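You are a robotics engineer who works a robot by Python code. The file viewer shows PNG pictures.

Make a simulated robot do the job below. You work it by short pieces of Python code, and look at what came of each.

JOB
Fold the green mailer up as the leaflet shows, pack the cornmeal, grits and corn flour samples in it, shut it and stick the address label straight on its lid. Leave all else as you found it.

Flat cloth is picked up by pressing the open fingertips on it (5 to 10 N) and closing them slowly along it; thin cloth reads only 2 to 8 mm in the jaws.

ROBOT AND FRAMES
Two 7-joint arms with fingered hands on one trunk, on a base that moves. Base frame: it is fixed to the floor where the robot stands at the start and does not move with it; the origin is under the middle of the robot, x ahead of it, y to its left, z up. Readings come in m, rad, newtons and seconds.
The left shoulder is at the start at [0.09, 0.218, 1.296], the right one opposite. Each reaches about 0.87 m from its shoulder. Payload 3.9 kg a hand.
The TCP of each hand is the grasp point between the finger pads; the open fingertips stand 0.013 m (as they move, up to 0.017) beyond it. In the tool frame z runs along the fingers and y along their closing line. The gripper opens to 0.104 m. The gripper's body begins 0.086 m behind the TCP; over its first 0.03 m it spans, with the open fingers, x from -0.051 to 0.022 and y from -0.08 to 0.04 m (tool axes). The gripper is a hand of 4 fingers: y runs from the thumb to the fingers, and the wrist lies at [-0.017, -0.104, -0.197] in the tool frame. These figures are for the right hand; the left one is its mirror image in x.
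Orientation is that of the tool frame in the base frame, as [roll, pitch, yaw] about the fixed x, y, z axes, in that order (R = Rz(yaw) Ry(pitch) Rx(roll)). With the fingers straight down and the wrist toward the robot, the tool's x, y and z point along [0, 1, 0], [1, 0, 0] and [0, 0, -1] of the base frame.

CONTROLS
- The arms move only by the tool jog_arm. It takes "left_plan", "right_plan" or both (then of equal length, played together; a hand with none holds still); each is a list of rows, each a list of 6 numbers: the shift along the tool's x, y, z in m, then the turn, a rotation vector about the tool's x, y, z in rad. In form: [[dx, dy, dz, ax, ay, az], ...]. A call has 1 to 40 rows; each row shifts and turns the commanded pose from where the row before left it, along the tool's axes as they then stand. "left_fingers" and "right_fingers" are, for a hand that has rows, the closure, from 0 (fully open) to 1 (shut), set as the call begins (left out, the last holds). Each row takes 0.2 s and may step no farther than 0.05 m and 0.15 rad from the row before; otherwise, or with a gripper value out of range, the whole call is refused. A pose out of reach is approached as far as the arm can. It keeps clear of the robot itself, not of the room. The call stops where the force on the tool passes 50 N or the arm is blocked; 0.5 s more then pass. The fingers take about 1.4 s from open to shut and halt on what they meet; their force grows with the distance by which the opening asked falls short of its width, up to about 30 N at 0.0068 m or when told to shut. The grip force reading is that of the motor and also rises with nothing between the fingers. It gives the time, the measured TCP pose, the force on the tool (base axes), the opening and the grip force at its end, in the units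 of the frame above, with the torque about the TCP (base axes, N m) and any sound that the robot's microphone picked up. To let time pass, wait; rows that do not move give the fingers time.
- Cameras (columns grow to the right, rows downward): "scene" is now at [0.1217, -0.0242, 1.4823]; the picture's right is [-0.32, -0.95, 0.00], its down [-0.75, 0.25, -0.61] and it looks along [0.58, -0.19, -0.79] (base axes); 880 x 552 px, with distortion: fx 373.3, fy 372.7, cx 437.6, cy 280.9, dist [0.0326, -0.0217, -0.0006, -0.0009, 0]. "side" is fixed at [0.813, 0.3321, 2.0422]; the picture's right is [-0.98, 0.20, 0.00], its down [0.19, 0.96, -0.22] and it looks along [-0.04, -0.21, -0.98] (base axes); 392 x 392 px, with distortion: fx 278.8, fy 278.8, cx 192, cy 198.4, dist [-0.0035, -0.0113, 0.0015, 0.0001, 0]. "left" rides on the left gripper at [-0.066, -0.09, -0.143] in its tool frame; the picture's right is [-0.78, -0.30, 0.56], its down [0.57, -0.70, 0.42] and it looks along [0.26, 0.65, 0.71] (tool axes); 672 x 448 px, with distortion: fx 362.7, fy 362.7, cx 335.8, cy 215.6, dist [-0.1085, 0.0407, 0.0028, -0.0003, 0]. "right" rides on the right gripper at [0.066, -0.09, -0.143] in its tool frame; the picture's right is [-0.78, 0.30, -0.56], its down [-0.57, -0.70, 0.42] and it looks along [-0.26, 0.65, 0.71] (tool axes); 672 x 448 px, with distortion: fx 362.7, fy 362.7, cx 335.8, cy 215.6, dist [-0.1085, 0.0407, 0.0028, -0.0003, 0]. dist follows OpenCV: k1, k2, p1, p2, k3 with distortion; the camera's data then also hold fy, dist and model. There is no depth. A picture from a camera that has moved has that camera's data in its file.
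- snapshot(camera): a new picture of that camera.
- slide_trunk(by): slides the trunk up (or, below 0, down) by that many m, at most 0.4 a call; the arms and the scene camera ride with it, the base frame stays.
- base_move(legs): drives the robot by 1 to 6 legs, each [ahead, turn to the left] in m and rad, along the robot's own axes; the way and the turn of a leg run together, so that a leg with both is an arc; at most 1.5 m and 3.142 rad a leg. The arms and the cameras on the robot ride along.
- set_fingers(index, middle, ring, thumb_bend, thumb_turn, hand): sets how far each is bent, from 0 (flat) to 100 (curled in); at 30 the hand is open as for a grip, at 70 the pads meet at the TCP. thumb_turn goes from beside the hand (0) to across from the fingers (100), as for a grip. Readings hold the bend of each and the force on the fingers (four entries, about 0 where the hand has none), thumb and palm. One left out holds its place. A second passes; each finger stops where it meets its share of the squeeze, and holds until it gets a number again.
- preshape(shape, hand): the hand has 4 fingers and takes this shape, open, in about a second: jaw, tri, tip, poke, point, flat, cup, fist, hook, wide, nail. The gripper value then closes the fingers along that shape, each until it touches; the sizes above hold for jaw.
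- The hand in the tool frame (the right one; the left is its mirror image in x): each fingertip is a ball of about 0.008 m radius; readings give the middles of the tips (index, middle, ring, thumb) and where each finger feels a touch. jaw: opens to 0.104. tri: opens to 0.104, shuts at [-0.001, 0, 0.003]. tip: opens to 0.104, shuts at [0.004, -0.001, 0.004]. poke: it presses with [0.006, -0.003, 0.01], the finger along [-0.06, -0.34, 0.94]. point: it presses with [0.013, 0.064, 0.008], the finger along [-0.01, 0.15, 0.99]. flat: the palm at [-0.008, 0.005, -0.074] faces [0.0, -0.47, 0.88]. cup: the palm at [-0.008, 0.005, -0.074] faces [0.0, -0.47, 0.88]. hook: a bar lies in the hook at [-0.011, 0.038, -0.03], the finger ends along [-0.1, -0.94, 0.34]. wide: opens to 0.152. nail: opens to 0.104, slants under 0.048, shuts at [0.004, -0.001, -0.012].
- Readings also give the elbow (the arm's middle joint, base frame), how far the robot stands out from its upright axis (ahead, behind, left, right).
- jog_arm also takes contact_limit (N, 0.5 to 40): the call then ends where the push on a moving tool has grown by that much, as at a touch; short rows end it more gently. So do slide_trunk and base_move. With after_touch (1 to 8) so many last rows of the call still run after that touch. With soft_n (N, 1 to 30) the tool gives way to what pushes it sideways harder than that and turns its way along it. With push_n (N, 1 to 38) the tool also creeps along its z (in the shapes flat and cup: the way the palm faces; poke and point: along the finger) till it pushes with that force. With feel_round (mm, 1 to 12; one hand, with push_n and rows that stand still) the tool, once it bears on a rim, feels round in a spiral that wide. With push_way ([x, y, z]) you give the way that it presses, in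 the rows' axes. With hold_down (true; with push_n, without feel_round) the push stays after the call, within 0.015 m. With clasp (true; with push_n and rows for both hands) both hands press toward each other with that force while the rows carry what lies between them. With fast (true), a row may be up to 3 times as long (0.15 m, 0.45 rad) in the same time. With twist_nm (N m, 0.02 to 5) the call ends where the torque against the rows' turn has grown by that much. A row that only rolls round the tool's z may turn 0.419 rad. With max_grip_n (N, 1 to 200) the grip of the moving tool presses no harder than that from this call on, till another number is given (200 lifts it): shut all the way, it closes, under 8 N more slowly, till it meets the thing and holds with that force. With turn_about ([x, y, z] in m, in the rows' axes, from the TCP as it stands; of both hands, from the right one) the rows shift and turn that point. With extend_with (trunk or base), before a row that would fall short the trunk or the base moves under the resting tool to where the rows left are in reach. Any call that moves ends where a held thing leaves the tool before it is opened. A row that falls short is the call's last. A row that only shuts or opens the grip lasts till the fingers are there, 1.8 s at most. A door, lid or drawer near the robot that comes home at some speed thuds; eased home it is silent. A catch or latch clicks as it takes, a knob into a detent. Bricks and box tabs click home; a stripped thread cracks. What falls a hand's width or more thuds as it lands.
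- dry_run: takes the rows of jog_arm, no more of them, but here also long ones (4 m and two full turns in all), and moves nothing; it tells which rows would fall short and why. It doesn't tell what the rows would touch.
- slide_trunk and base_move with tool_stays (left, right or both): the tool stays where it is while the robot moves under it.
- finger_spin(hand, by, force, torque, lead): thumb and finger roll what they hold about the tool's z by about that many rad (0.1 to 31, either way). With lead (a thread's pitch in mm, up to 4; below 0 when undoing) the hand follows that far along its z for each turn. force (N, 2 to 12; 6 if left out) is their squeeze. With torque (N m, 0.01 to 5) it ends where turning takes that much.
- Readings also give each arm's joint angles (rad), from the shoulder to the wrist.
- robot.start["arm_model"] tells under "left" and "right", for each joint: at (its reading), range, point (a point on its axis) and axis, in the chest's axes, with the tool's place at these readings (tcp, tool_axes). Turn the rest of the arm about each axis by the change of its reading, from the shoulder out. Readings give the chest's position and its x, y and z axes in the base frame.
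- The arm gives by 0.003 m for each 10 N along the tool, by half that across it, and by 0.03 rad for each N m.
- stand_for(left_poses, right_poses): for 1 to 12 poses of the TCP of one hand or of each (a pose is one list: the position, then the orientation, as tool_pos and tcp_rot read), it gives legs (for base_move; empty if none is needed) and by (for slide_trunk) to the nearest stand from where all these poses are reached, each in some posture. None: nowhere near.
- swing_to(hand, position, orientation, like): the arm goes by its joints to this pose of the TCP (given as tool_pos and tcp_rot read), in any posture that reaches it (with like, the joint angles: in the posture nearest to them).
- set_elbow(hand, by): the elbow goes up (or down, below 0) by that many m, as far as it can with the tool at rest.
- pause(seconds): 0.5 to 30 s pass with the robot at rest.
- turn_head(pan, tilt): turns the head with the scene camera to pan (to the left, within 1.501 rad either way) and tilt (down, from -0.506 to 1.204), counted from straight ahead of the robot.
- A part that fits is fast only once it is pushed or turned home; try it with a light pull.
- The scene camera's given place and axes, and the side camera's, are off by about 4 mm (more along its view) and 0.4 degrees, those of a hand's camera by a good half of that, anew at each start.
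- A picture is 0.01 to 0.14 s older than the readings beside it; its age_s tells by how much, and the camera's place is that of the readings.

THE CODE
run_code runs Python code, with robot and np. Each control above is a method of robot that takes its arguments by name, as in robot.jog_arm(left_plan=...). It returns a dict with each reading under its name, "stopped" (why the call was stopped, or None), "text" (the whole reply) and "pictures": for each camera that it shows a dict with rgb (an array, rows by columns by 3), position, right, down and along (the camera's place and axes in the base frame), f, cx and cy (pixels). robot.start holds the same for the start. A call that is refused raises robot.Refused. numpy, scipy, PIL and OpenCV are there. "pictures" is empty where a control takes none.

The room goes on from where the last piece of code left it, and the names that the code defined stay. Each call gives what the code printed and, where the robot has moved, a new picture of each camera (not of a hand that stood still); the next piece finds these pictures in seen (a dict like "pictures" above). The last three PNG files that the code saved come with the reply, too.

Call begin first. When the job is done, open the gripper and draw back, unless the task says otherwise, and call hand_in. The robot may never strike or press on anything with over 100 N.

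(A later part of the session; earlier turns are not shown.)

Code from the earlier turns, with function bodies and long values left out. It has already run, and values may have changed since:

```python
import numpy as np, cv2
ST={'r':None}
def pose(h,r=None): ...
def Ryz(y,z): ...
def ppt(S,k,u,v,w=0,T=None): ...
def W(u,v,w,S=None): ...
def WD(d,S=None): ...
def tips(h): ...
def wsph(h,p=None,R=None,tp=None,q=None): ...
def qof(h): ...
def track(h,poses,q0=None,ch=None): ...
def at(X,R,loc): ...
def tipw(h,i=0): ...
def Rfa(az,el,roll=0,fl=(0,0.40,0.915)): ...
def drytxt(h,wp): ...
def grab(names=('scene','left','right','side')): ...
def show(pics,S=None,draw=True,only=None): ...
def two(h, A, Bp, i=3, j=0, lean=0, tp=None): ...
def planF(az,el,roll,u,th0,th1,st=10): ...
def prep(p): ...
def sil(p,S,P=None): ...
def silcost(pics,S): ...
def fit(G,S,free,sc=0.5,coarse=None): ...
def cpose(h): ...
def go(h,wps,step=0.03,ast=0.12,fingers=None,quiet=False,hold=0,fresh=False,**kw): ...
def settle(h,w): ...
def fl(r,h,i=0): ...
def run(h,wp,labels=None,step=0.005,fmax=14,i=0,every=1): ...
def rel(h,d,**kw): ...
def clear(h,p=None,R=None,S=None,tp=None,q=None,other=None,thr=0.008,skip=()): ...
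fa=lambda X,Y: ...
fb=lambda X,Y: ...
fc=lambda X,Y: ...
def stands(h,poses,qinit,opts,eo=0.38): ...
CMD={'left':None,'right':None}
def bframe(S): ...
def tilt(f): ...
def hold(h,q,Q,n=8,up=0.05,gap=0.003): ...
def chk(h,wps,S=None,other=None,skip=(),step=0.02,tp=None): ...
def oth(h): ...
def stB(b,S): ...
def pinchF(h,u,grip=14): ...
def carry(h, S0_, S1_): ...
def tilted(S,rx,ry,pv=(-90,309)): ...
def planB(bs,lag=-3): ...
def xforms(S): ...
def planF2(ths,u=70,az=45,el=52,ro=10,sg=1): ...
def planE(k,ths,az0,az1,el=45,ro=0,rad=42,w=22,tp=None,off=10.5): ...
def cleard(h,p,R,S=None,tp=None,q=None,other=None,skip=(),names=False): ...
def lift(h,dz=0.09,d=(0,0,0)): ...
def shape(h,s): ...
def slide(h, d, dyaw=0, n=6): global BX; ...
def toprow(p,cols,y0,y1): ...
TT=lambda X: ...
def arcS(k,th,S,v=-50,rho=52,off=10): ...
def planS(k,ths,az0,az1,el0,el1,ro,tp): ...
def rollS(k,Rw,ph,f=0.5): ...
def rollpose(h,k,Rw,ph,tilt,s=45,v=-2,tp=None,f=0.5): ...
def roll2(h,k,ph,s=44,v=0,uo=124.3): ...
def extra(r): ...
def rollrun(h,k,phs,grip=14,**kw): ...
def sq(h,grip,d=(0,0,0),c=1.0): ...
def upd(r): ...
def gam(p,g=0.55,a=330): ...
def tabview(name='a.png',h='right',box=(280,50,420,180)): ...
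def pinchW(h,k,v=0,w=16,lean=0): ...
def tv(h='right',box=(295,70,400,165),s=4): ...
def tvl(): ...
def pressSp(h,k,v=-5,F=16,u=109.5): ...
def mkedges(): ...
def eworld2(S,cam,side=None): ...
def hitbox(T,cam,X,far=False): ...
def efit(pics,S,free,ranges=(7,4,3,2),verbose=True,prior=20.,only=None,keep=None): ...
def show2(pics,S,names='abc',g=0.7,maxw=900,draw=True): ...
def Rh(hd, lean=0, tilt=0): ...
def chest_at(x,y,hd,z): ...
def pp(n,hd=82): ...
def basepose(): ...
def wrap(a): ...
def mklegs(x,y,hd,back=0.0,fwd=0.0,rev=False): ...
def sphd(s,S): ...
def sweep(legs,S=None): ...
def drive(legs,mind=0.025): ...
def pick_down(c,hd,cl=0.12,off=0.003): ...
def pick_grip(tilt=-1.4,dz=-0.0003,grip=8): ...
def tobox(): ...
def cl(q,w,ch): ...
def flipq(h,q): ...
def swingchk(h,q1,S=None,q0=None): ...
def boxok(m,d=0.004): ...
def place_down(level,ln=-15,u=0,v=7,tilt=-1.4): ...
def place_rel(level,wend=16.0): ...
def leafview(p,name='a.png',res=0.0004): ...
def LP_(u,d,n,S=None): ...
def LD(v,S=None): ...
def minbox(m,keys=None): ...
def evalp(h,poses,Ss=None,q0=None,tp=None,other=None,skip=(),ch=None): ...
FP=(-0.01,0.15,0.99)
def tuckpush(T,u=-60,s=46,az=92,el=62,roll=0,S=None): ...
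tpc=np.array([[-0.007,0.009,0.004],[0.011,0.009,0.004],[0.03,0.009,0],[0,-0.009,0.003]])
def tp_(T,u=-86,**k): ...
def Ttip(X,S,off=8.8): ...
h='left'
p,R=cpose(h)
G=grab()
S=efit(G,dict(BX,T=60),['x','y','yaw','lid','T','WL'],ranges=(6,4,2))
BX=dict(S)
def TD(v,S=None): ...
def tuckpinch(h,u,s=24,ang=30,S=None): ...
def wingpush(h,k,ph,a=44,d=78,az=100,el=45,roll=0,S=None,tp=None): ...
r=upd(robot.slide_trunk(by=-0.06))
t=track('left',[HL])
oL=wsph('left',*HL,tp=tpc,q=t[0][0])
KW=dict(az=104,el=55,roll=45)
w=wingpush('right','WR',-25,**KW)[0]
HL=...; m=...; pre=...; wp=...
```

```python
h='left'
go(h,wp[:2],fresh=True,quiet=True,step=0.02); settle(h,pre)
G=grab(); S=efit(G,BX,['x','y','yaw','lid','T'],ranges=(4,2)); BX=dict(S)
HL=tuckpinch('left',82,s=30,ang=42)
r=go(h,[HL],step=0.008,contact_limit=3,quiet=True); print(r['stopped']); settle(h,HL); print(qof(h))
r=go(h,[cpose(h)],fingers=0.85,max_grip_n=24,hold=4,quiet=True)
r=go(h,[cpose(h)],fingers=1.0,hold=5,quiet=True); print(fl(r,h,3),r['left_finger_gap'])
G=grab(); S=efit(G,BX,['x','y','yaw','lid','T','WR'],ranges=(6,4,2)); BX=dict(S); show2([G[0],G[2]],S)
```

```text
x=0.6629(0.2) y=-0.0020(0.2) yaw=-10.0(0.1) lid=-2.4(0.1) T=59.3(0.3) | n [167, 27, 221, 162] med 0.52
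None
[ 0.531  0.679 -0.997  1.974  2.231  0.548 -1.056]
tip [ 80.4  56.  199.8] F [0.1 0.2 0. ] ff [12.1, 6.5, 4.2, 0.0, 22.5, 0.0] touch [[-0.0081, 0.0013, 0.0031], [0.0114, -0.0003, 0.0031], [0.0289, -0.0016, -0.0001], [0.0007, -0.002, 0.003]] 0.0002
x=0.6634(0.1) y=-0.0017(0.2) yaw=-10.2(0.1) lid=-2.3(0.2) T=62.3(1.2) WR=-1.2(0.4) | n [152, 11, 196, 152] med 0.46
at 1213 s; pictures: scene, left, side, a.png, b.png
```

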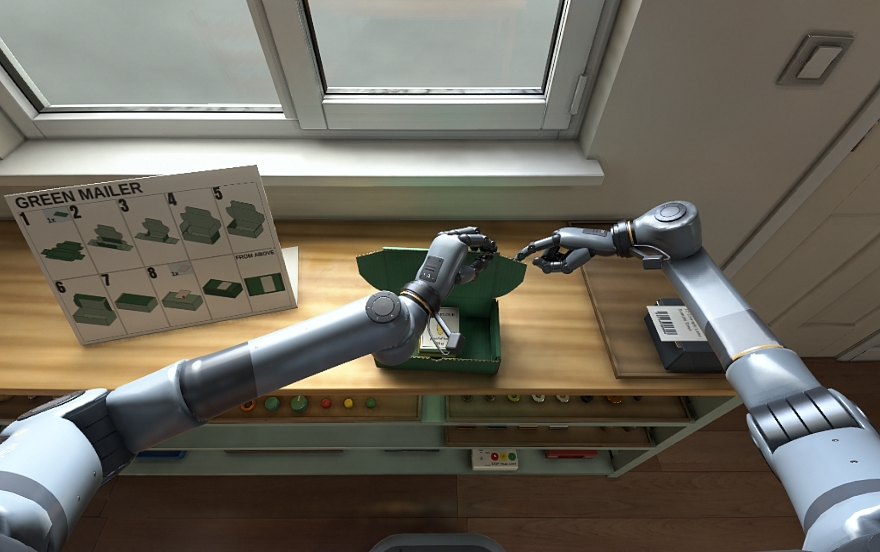

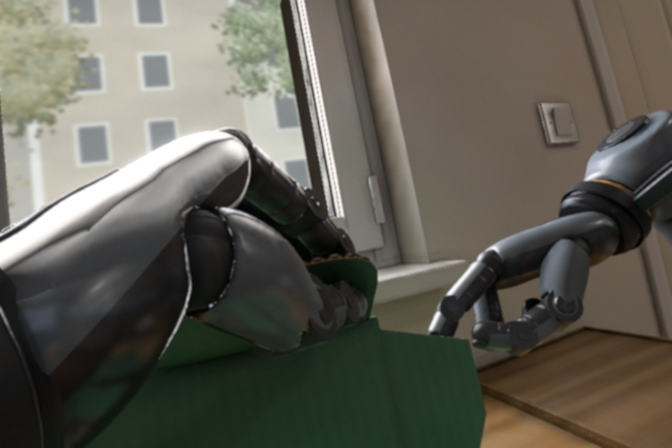

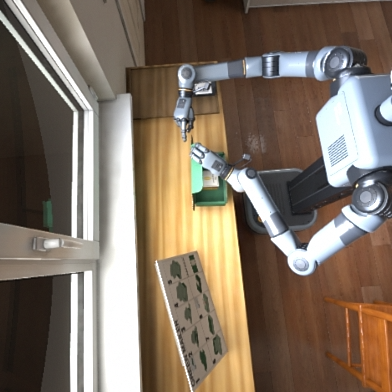

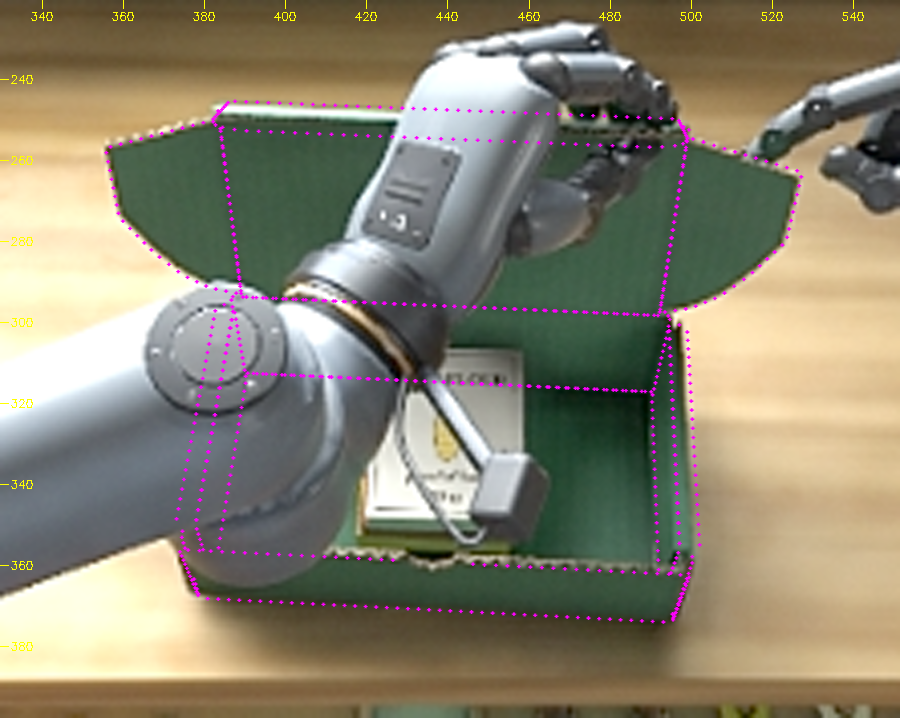

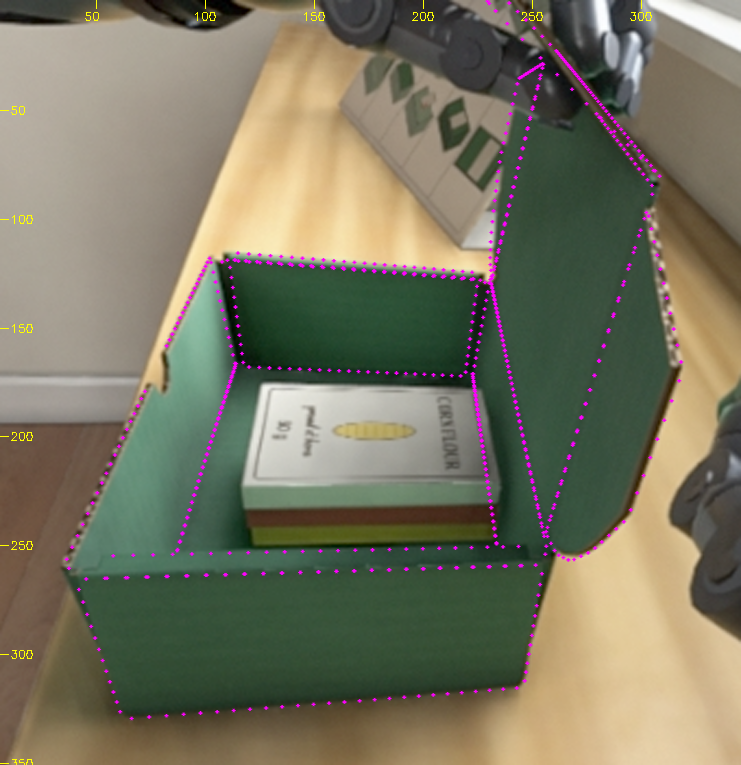

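```python
h='right'; Sx=dict(BX); Sx['T']=60
def wq(ph,a=44,d=82): return wingpush('right','WR',ph,a=a,d=d,S=Sx,**KW)[0]
def Wtip(X,S,k,off=8.8):
    su=1 if k=='WR' else -1; R,t=xforms(S)['lid']; L=(X-t)@R*1e3; a=su*L[0]-105; n=L[2]; r=np.hypot(a,n); return round(float(np.degrees(np.arctan2(n,a)+np.arcsin(off/r))),1),round(float(r),1),round(float(L[1]-128),1)
phs=[-10,0,10,20,30,40,50,60]
ok=run(h,[wq(p_) for p_ in phs],phs,fmax=8); print(fl(ST['r'],'left',3).split('touch')[0])
G=grab(); S=efit(G,dict(BX,WR=40,yaw=BX['yaw']-3,T=60),['x','y','yaw','lid','WR'],ranges=(12,7,4,2)); show2([G[0],G[2],G[1]],S); print(Wtip(tipw(h,0),S,'WR'))
```

```text
-10  tip [148.5  96.4 143.6] F [-0.5  0.6  0.5] ff [0.0, 0.1, 0.0, 0.1, 0.0, 0.0] touch None
0  tip [149.5  88.7 143. ] F [-0.2 -0.3  1.2] ff [0.0, 0.0, 0.0, 0.0, 0.0, 0.0] touch None
10  tip [153.3  80.3 144.9] F [0.4 0.3 0.5] ff [0.5, 0.0, 0.1, 0.0, 0.0, 0.0] touch [[0.0194, 0.0596, 0.0014], None, None, None]
20  tip [151.   72.7 144.1] F [0. 2. 0.] ff [1.6, 0.1, 0.0, 0.1, 0.0, 0.1] touch [[0.0187, 0.0607, 0.0006], None, None, None]
30  tip [149.7  65.3 145.9] F [ 1.5  2.4 -0.2] ff [2.0, 0.1, 0.0, 0.1, 0.0, 0.1] touch [[0.0188, 0.0613, 0.002], None, None, None]
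40  tip [147.2  59.9 144.9] F [ 0.8  1.7 -0.2] ff [2.1, 0.0, 0.0, 0.0, 0.0, 0.0] touch [[0.019, 0.0634, 0.0031], None, None, None]
50  tip [142.6  50.8 146.4] F [ 2.2  1.5 -0.1] ff [2.6, 0.0, 0.0, 0.1, 0.0, 0.0] touch [[0.0178, 0.0681, 0.0061], None, None, None]
60  tip [138.2  44.9 147.5] F [ 1.3  1.2 -0.9] ff [2.7, 0.0, 0.0, 0.0, 0.0, 0.0] touch [[0.0178, 0.0685, 0.0059], None, None, None]
tip [ 79.   54.7 200.8] F [-1.6 -1.4 -0.6] ff [13.3, 6.5, 4.3, 0.0, 24.9, 0.0] 
x=0.6589(0.1) y=0.0030(0.2) yaw=-12.9(0.1) lid=-5.8(0.2) WR=47.8(0.6) | n [163, 5, 169, 153] med 0.38
(49.7, 43.8, 80.7)
at 1219 s; pictures: scene, right, side, a.png, b.png, c.png
```

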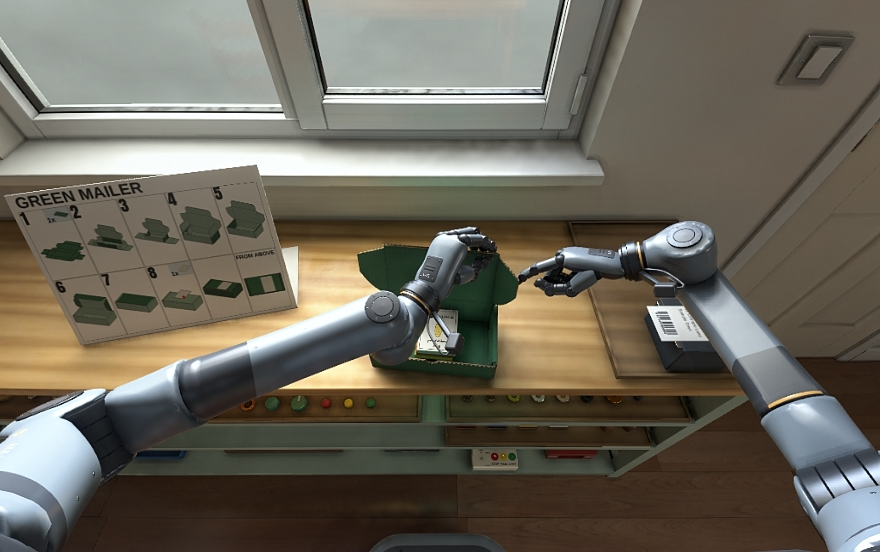

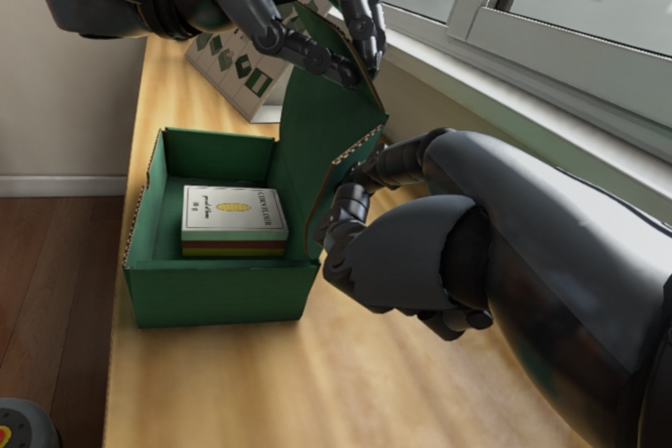

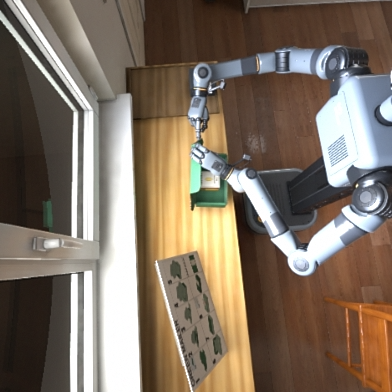

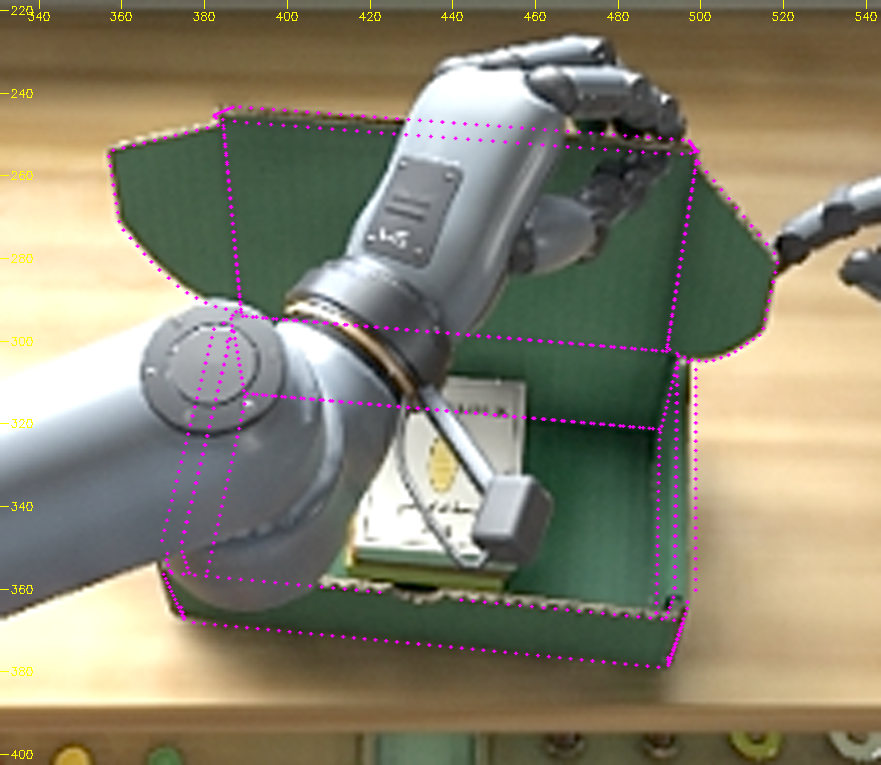

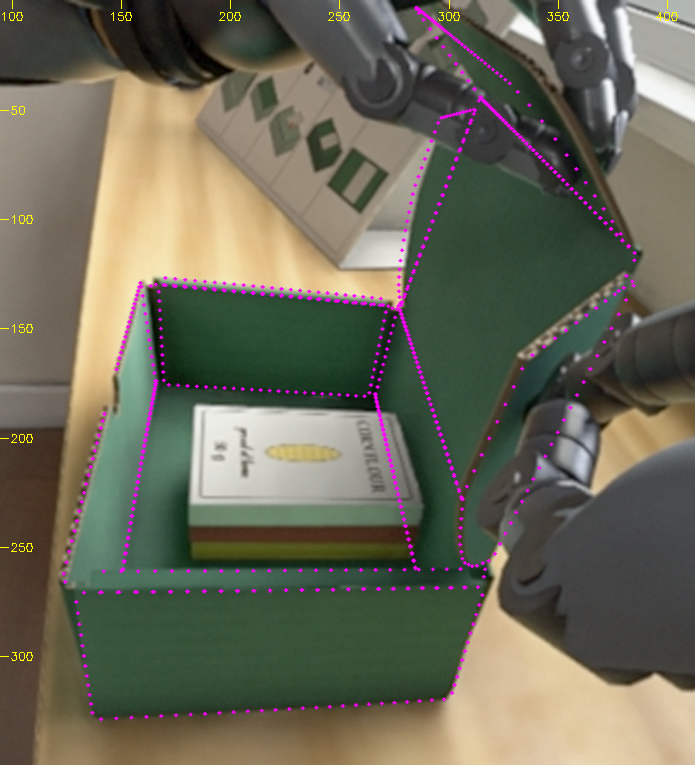

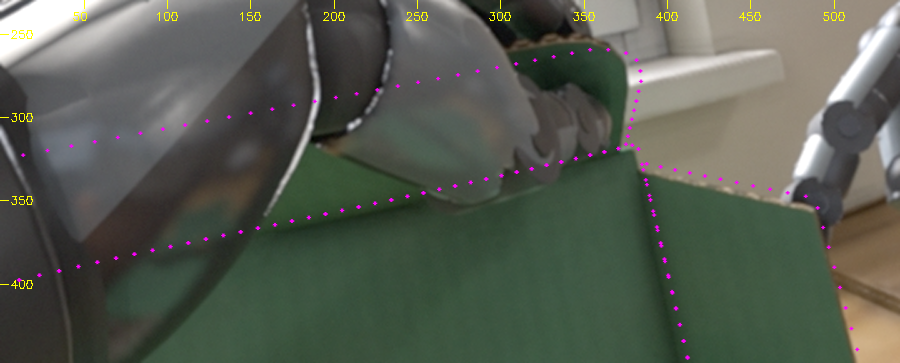

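```python
Sx=dict(S)
for ph in [60,68,76,83,89,94,99]:
    r=go(h,[wq(ph,a=43)],step=0.004,quiet=True,hold=2); a=Wtip(tipw(h,0),Sx,'WR'); print(ph,a,fl(r,h,0).split('touch')[0])
    if a[0]>88: break
G=grab(); S=efit(G,dict(Sx,WR=85),['x','y','yaw','lid','WR','T'],ranges=(10,6,4,2)); show2([G[0],G[2],G[1]],S); print(Wtip(tipw(h,0),S,'WR'))
```

```text
60 (56.7, 44.9, 82.3) tip [135.   40.4 149.9] F [ 1.6  2.1 -0.6] ff [2.3, 0.0, 0.0, 0.0, 0.0, 0.1] 
68 (64.1, 43.2, 81.5) tip [129.8  38.3 149.6] F [ 1.7  1.9 -0.4] ff [2.4, 0.0, 0.1, 0.0, 0.0, 0.1] 
76 (71.1, 46.2, 80.3) tip [126.2  32.5 149.4] F [ 1.8  1.1 -0.5] ff [1.6, 0.0, 0.0, 0.1, 0.0, 0.0] 
83 (80.4, 44.3, 81.2) tip [119.   31.7 150.5] F [2.  0.4 0.3] ff [1.9, 0.0, 0.1, 0.0, 0.1, 0.0] 
89 (88.7, 42.2, 83.1) tip [112.8  32.7 152.4] F [ 2.1  0.4 -0.4] ff [1.7, 0.1, 0.0, 0.0, 0.0, 0.1] 
x=0.6570(0.2) y=0.0020(0.1) yaw=-12.6(0.1) lid=-6.2(0.3) WR=87.8(0.5) T=65.3(1.8) | n [155, 5, 166, 145] med 0.42
(90.3, 41.6, 83.0)
at 1225 s; pictures: scene, right, side, a.png, b.png, c.png
```

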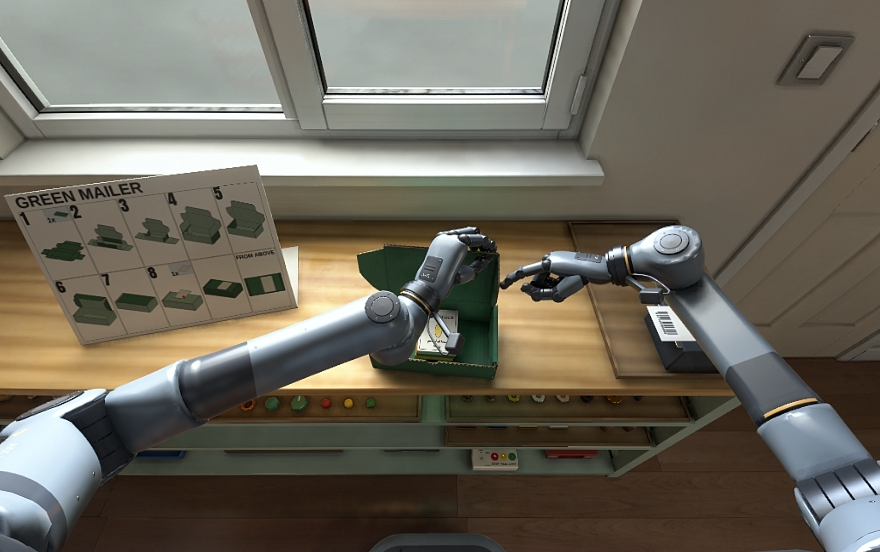

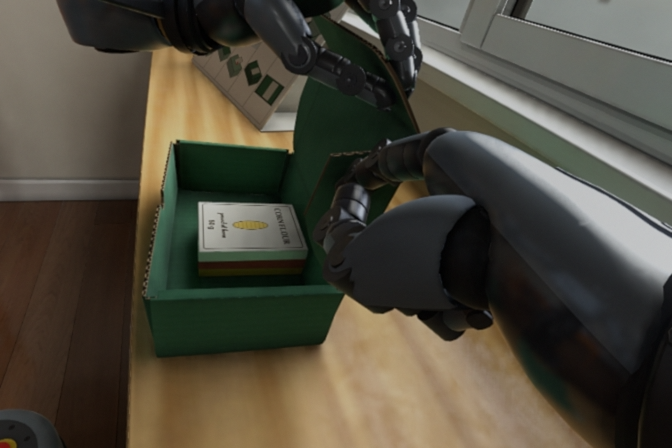

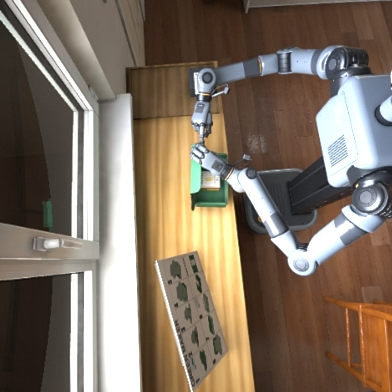

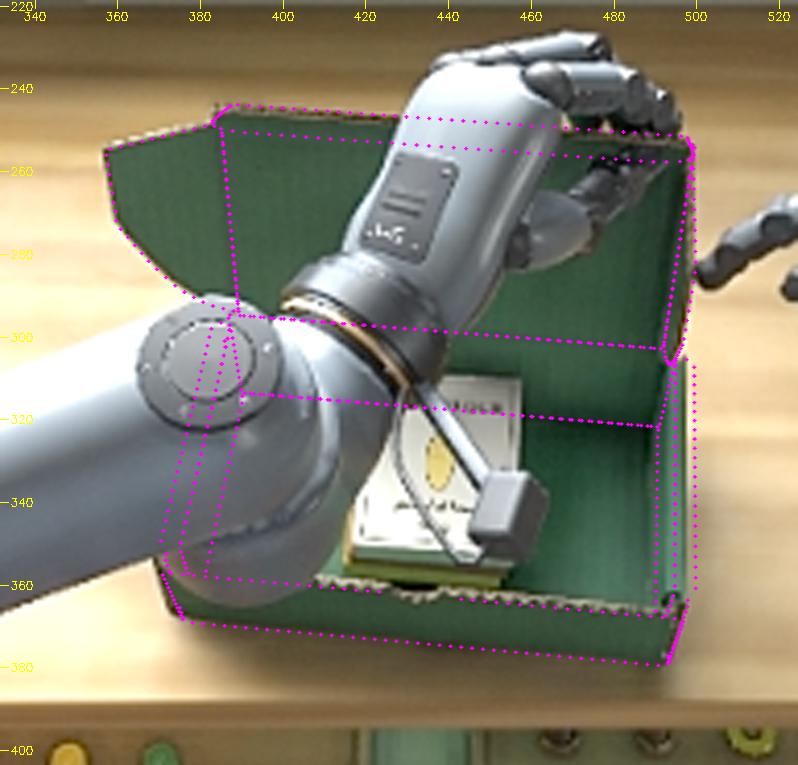

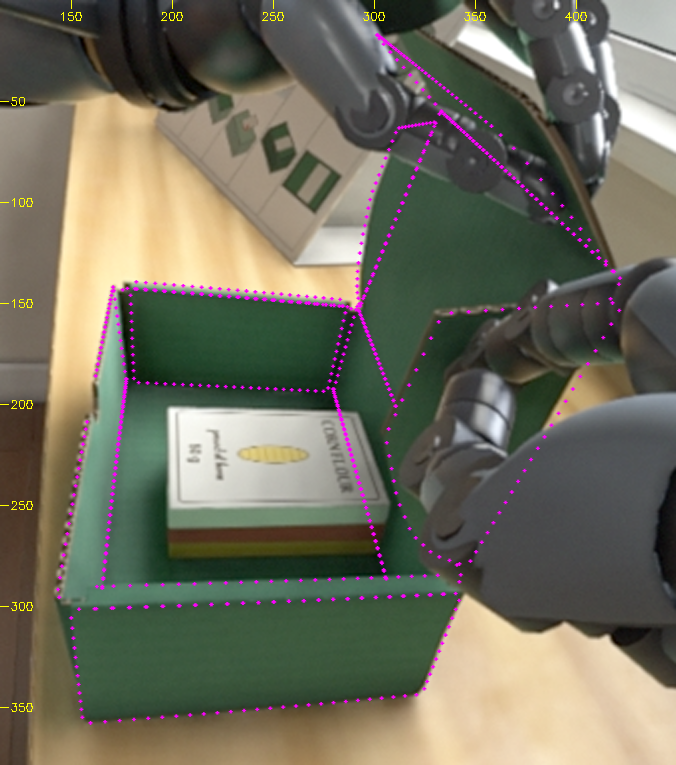

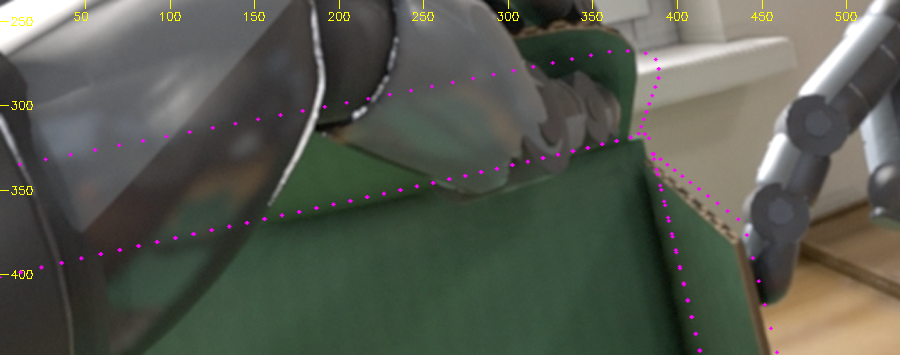

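```python
Sx=dict(S)
r=go(h,[wq(ph,a=43) for ph in (80,70,60,50,40)],step=0.004,quiet=True); print(fl(r,h,0))
p,R=cpose(h); go(h,[(p+WD([0.04,-0.02,0.06]),R)],quiet=True)
h='left'; r=go(h,[cpose(h)],fingers=0.85,hold=4,quiet=True); r=go(h,[cpose(h)],fingers=0.55,hold=4,quiet=True)
BX=dict(Sx,WR=60,T=58,lid=-3)
p,R=cpose(h); wp=[(p-R[:,2]*0.075,R),(W(-150,-70,250),R)]
m=chk(h,wp,BX,oth(h))
if m['ok']: go(h,wp,step=0.015,quiet=True)
G=grab(); S=efit(G,BX,['x','y','yaw','lid','WR','T'],ranges=(10,6,4,2)); show2([G[0],G[2]],S); BX=dict(S)
```

```text
tip [145.3  52.3 145.7] F [0.4 0.4 0.3] ff [0.0, 0.1, 0.1, 0.0, 0.0, 0.0] touch None
chk left  | every row is in reach
x=0.6575(0.2) y=0.0020(0.1) yaw=-11.7(0.1) lid=-2.2(0.2) WR=53.5(0.6) T=53.5(0.2) | n [244, 77, 196, 167] med 0.43
at 1237 s; pictures: scene, right, left, side, a.png, b.png
```

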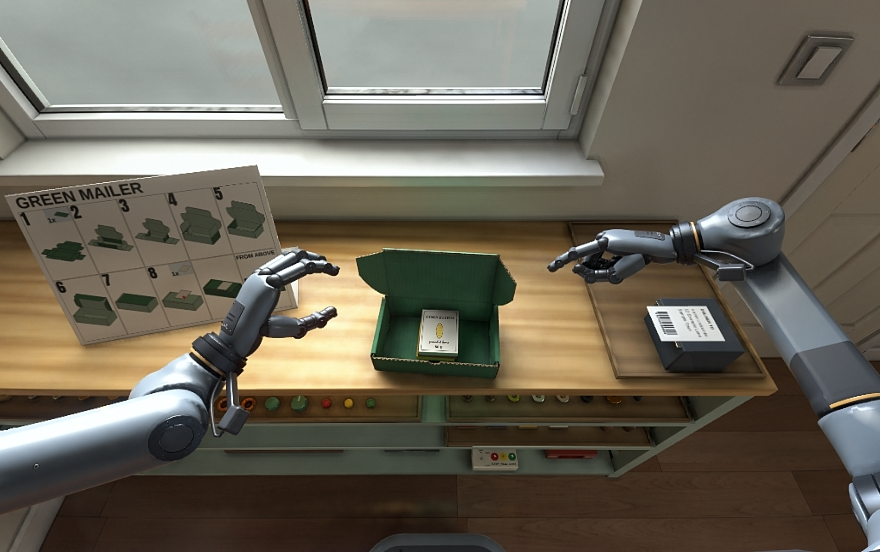

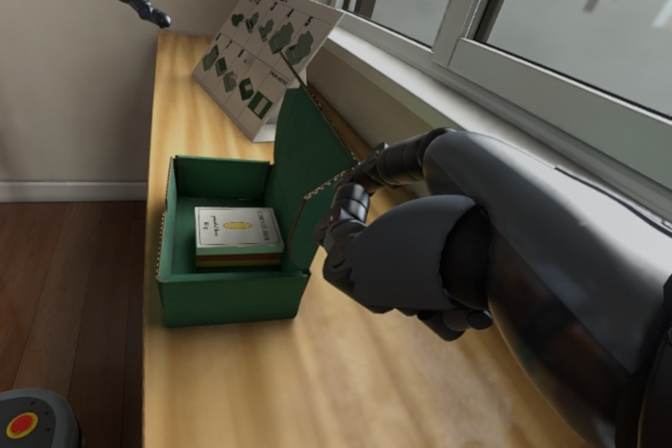

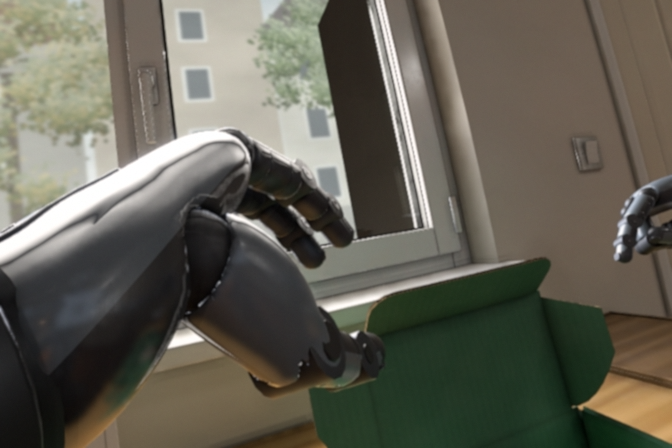

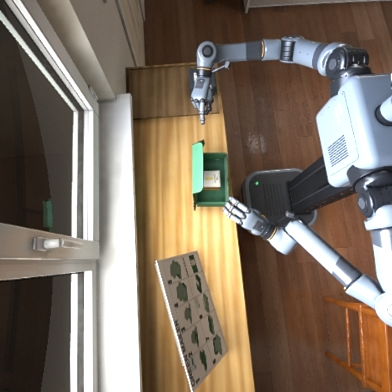

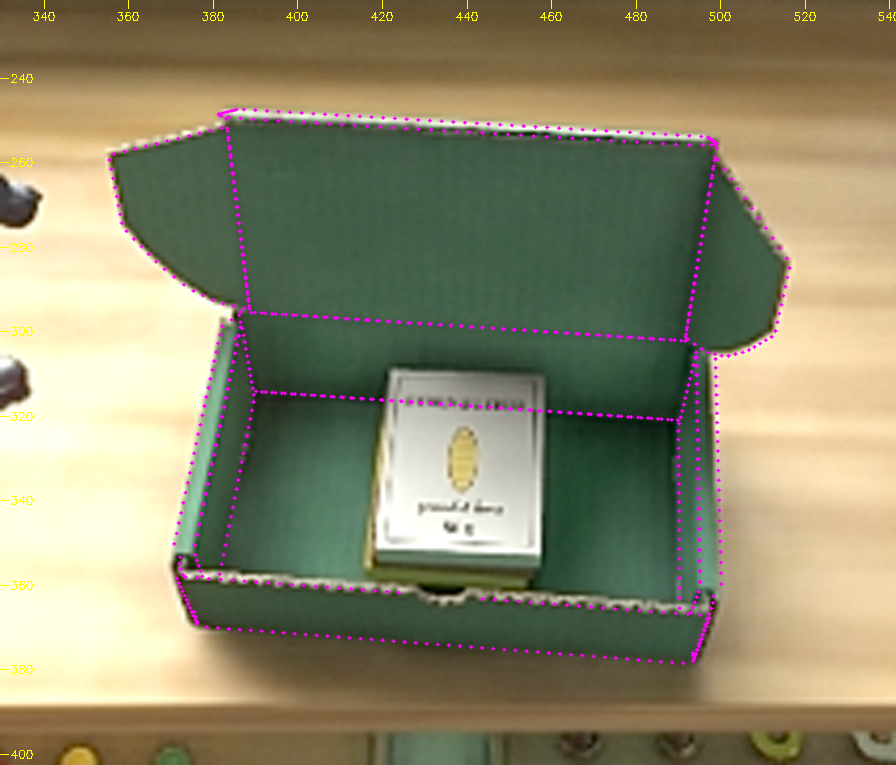

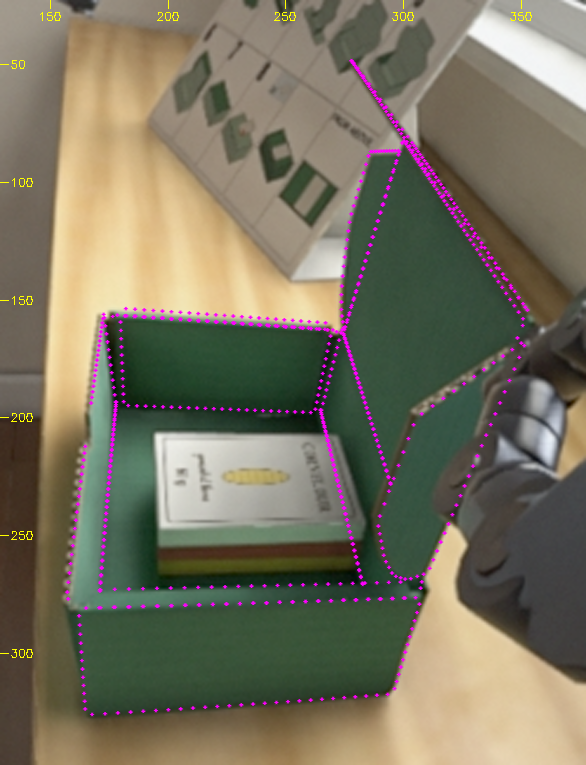

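```python
shape('left','point'); shape('right','jaw'); go('right',[cpose('right')],fingers=0.55,hold=5,quiet=True)
print(qof('left'),qof('right'))
tpcR=tpc*[-1,1,1]
HR=tuckpinch('right',-82,s=30,ang=42); t=evalp('right',[HR],[dict(BX,WL=95)],tp=tpcR,skip=('idxT','midT','thT','ringT')); oR=wsph('right',*HR,tp=tpcR,q=t[0][0])
for az,el,ro in [(104,55,45),(100,62,45),(100,55,60),(98,65,60)]:
    a=[wingpush('left','WL',ph,az=az,el=el,roll=ro) for ph in (-25,0,25,50,75,95)]; print(az,el,ro)
    evalp('left',[x[0] for x in a],[dict(x[1],WL=max(0,x[1]['WL'])) for x in a],other=oR,skip=('idxT',),q0=[0.42,0.7,-0.27,1.05,-1.33,1.33,2.04])
    print(drytxt('left',[x[0] for x in a]))
```

```text
[-0.169  1.562 -0.611  2.491  1.573  0.675 -0.182] [ 0.215  0.88  -0.14   1.395 -1.237  1.372  2.194]
   T/th3@0:0 | err 0.000 margin 0.28 [-0.02  0.05 -0.41  1.7  -2.21  0.1   2.72] [-0.02  0.05 -0.41  1.7  -2.21  0.1   2.72]
104 55 45
   WL/idx3@1:1 leaf/fore@0:-7 | err 0.000 margin 0.56 [ 0.69  0.59 -0.37  0.68 -1.34  1.45  1.87] [ 0.39  0.68 -0.32  1.19 -1.35  1.36  2.07]
every row is in reach
100 62 45
   WL/idx2@1:-0 leaf/fore@0:17 | err 0.000 margin 0.67 [ 0.6   0.66 -0.37  0.93 -1.42  1.33  2.03] [ 0.35  0.75 -0.33  1.36 -1.44  1.26  2.21]
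every row is in reach
100 55 60
   WL/idx2@1:-0 | err 0.000 margin 0.53 [ 0.49  0.68 -0.33  1.06 -1.4   1.24  2.31] [ 0.25  0.76 -0.3   1.45 -1.43  1.16  2.47]
every row is in reach
98 65 60
   WL/thT@0:-3 | err 0.000 margin 0.36 [ 0.48  0.76 -0.38  1.23 -1.54  1.16  2.47] [ 0.27  0.86 -0.34  1.59 -1.57  1.1   2.64]
every row is in reach
at 1243 s; pictures: scene, right, left, side
```

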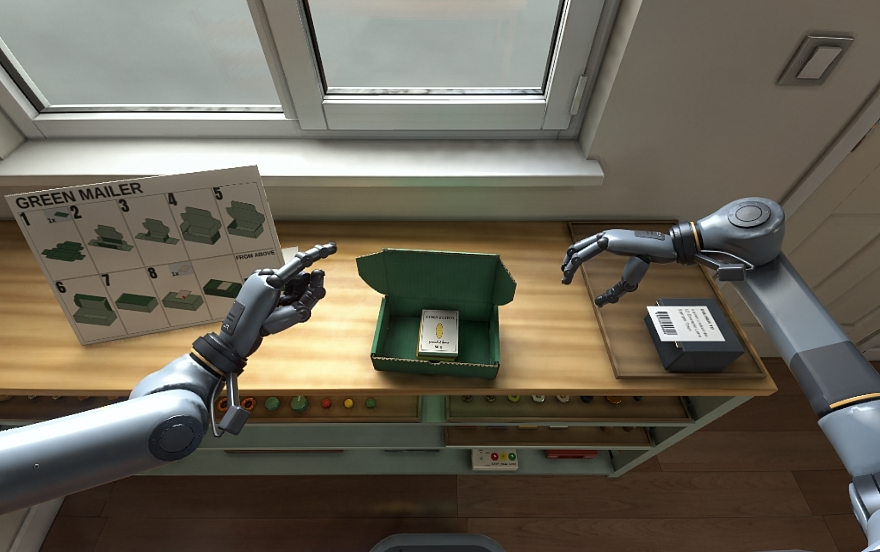

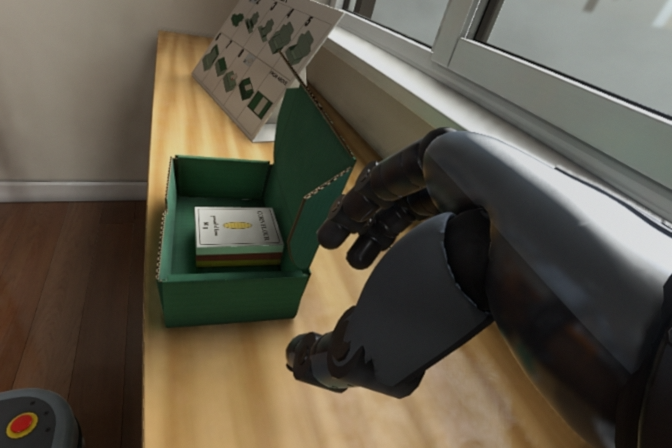

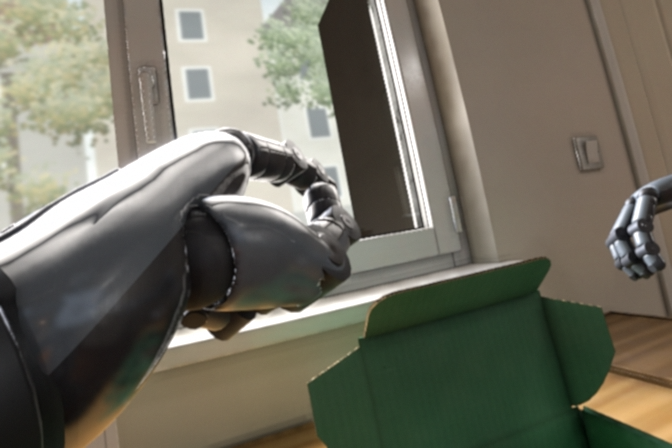

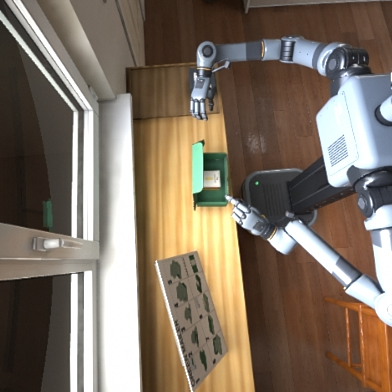

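```python
h='left'; KW=dict(az=100,el=55,roll=60)
w=wingpush('left','WL',-25,**KW)[0]
w1=(w[0]+WD([-0.02,-0.13,0.12]),w[1])
m=chk(h,[w1],BX,oth(h))
if m['ok'] and minbox(m)>0.01:
    go(h,[w1],fresh=True,quiet=True,step=0.02,ast=0.08); print(qof(h))
    wp=[(w[0]+WD([-0.025,0,0.06]),w[1]),w]; m=chk(h,wp,BX,oth(h)); print({k:round(v[0]*1000) for k,v in m.items() if k!='ok' and v[0]<0.06})
    if m['ok'] and minbox(m)>0.004 and m['leaf'][0]>0.018:
        go(h,wp,quiet=True,step=0.015); print(qof(h),clear(h,S=BX,q=qof(h)))
HR=tuckpinch('right',-82,s=31,ang=42); pre=(HR[0]-HR[1][:,2]*0.07,HR[1])
wp=[(W(200,-40,250),pose('right')[1]),(W(90,-50,260),HR[1]),pre,HR]
m=chk('right',wp,BX,oth('right')); print(minbox(m))
```

```text
chk left  | every row is in reach
[ 0.661  1.681 -1.114  1.883 -0.403  0.775  2.136]
chk left WL/thT:2 | every row is in reach
{'lid': 36, 'WL': 2, 'T': 51, 'leaf': 46}
chk right  | every row is in reach
0.008364756476854023
at 1246 s; pictures: scene, left, side
```

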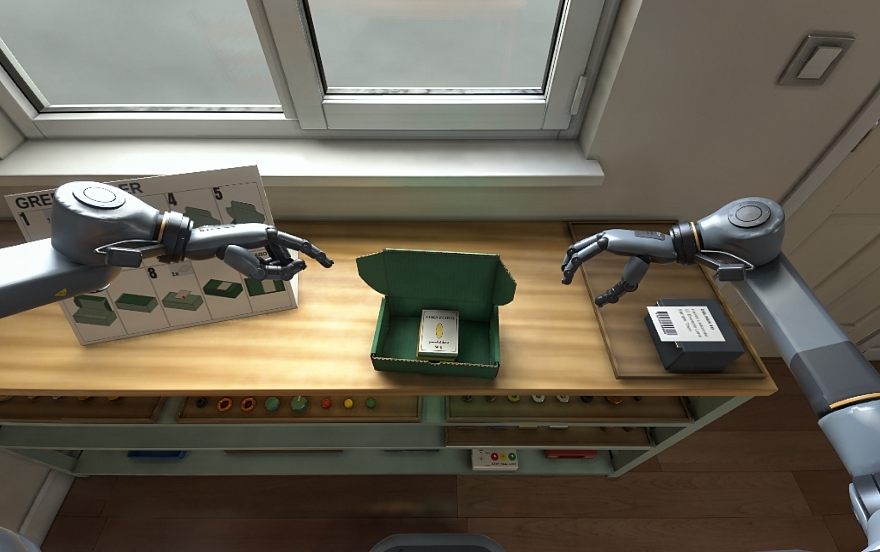

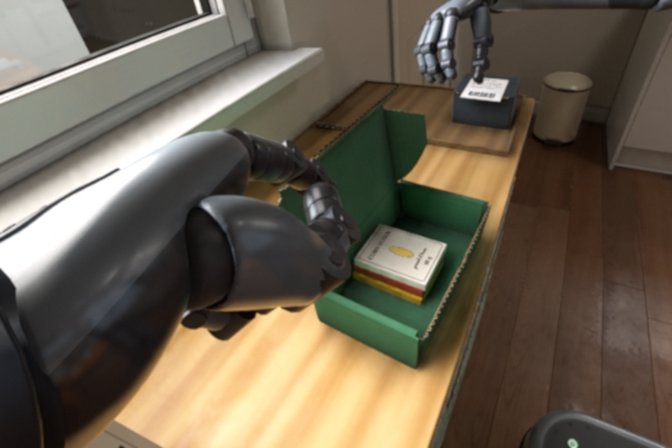

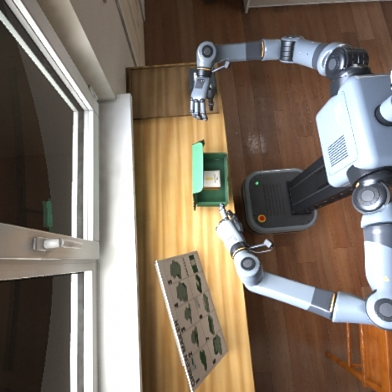

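```python
w0=wingpush('left','WL',0,a=46,d=78,**KW)[0]; w=(w0[0]+WD([-0.002,0.013,0]),w0[1])
wpl=[(w[0]+WD([-0.035,0,0.04]),w[1]),(w[0]+WD([-0.02,0,0.0]),w[1]),w]; m=chk('left',wpl,BX,oth('left')); print({k:round(v[0]*1000) for k,v in m.items() if k!='ok' and v[0]<0.06})
if m['ok'] and minbox(m)>0.004 and m['leaf'][0]>0.018:
    go('left',wpl,quiet=True,step=0.015); print(qof('left'),clear('left',S=BX,q=qof('left')))
    h='right'; m=chk(h,wp,BX,oth(h))
    if m['ok'] and minbox(m)>0.004:
        go(h,wp[:3],fresh=True,quiet=True,step=0.02); settle(h,pre); print(qof(h))
        HR=tuckpinch('right',-82,s=30,ang=42)
        r=go(h,[HR],step=0.008,contact_limit=3,quiet=True); print(r['stopped']); settle(h,HR); print(qof(h))
        r=go(h,[cpose(h)],fingers=0.85,max_grip_n=24,hold=4,quiet=True)
        r=go(h,[cpose(h)],fingers=1.0,hold=5,quiet=True); print(fl(r,h,3),r['right_finger_gap'])
        G=grab(); S=efit(G,BX,['x','y','yaw','lid','T','WL'],ranges=(6,4,2)); BX=dict(S); show2([G[0],G[1]],S)
```

```text
chk left  | every row is in reach
{'lid': 43, 'WL': 14, 'leaf': 35}
[ 0.813  1.087 -1.251  1.176 -0.503  0.89   2.054] 
chk right  | every row is in reach
[-0.246 -0.023 -0.328  1.965 -2.154  0.286  2.562]
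None
[-0.042  0.009 -0.407  1.688 -2.068  0.096  2.543]
tip [-82.   55.4 203.3] F [-0.2  0.1  0.3] ff [11.6, 6.9, 4.2, 0.0, 22.3, 0.0] touch [[0.0075, 0.0019, 0.0039], [-0.0114, 0.0007, 0.0029], [-0.0304, -0.0001, 0.0003], [-0.0013, -0.0012, 0.0033]] 0.0002
x=0.6570(0.1) y=0.0036(0.1) yaw=-11.4(0.1) lid=-3.0(0.2) T=51.9(1.1) WL=-1.0(0.4) | n [173, 147, 18, 162] med 0.41
at 1263 s; pictures: scene, right, left, side, a.png, b.png
```

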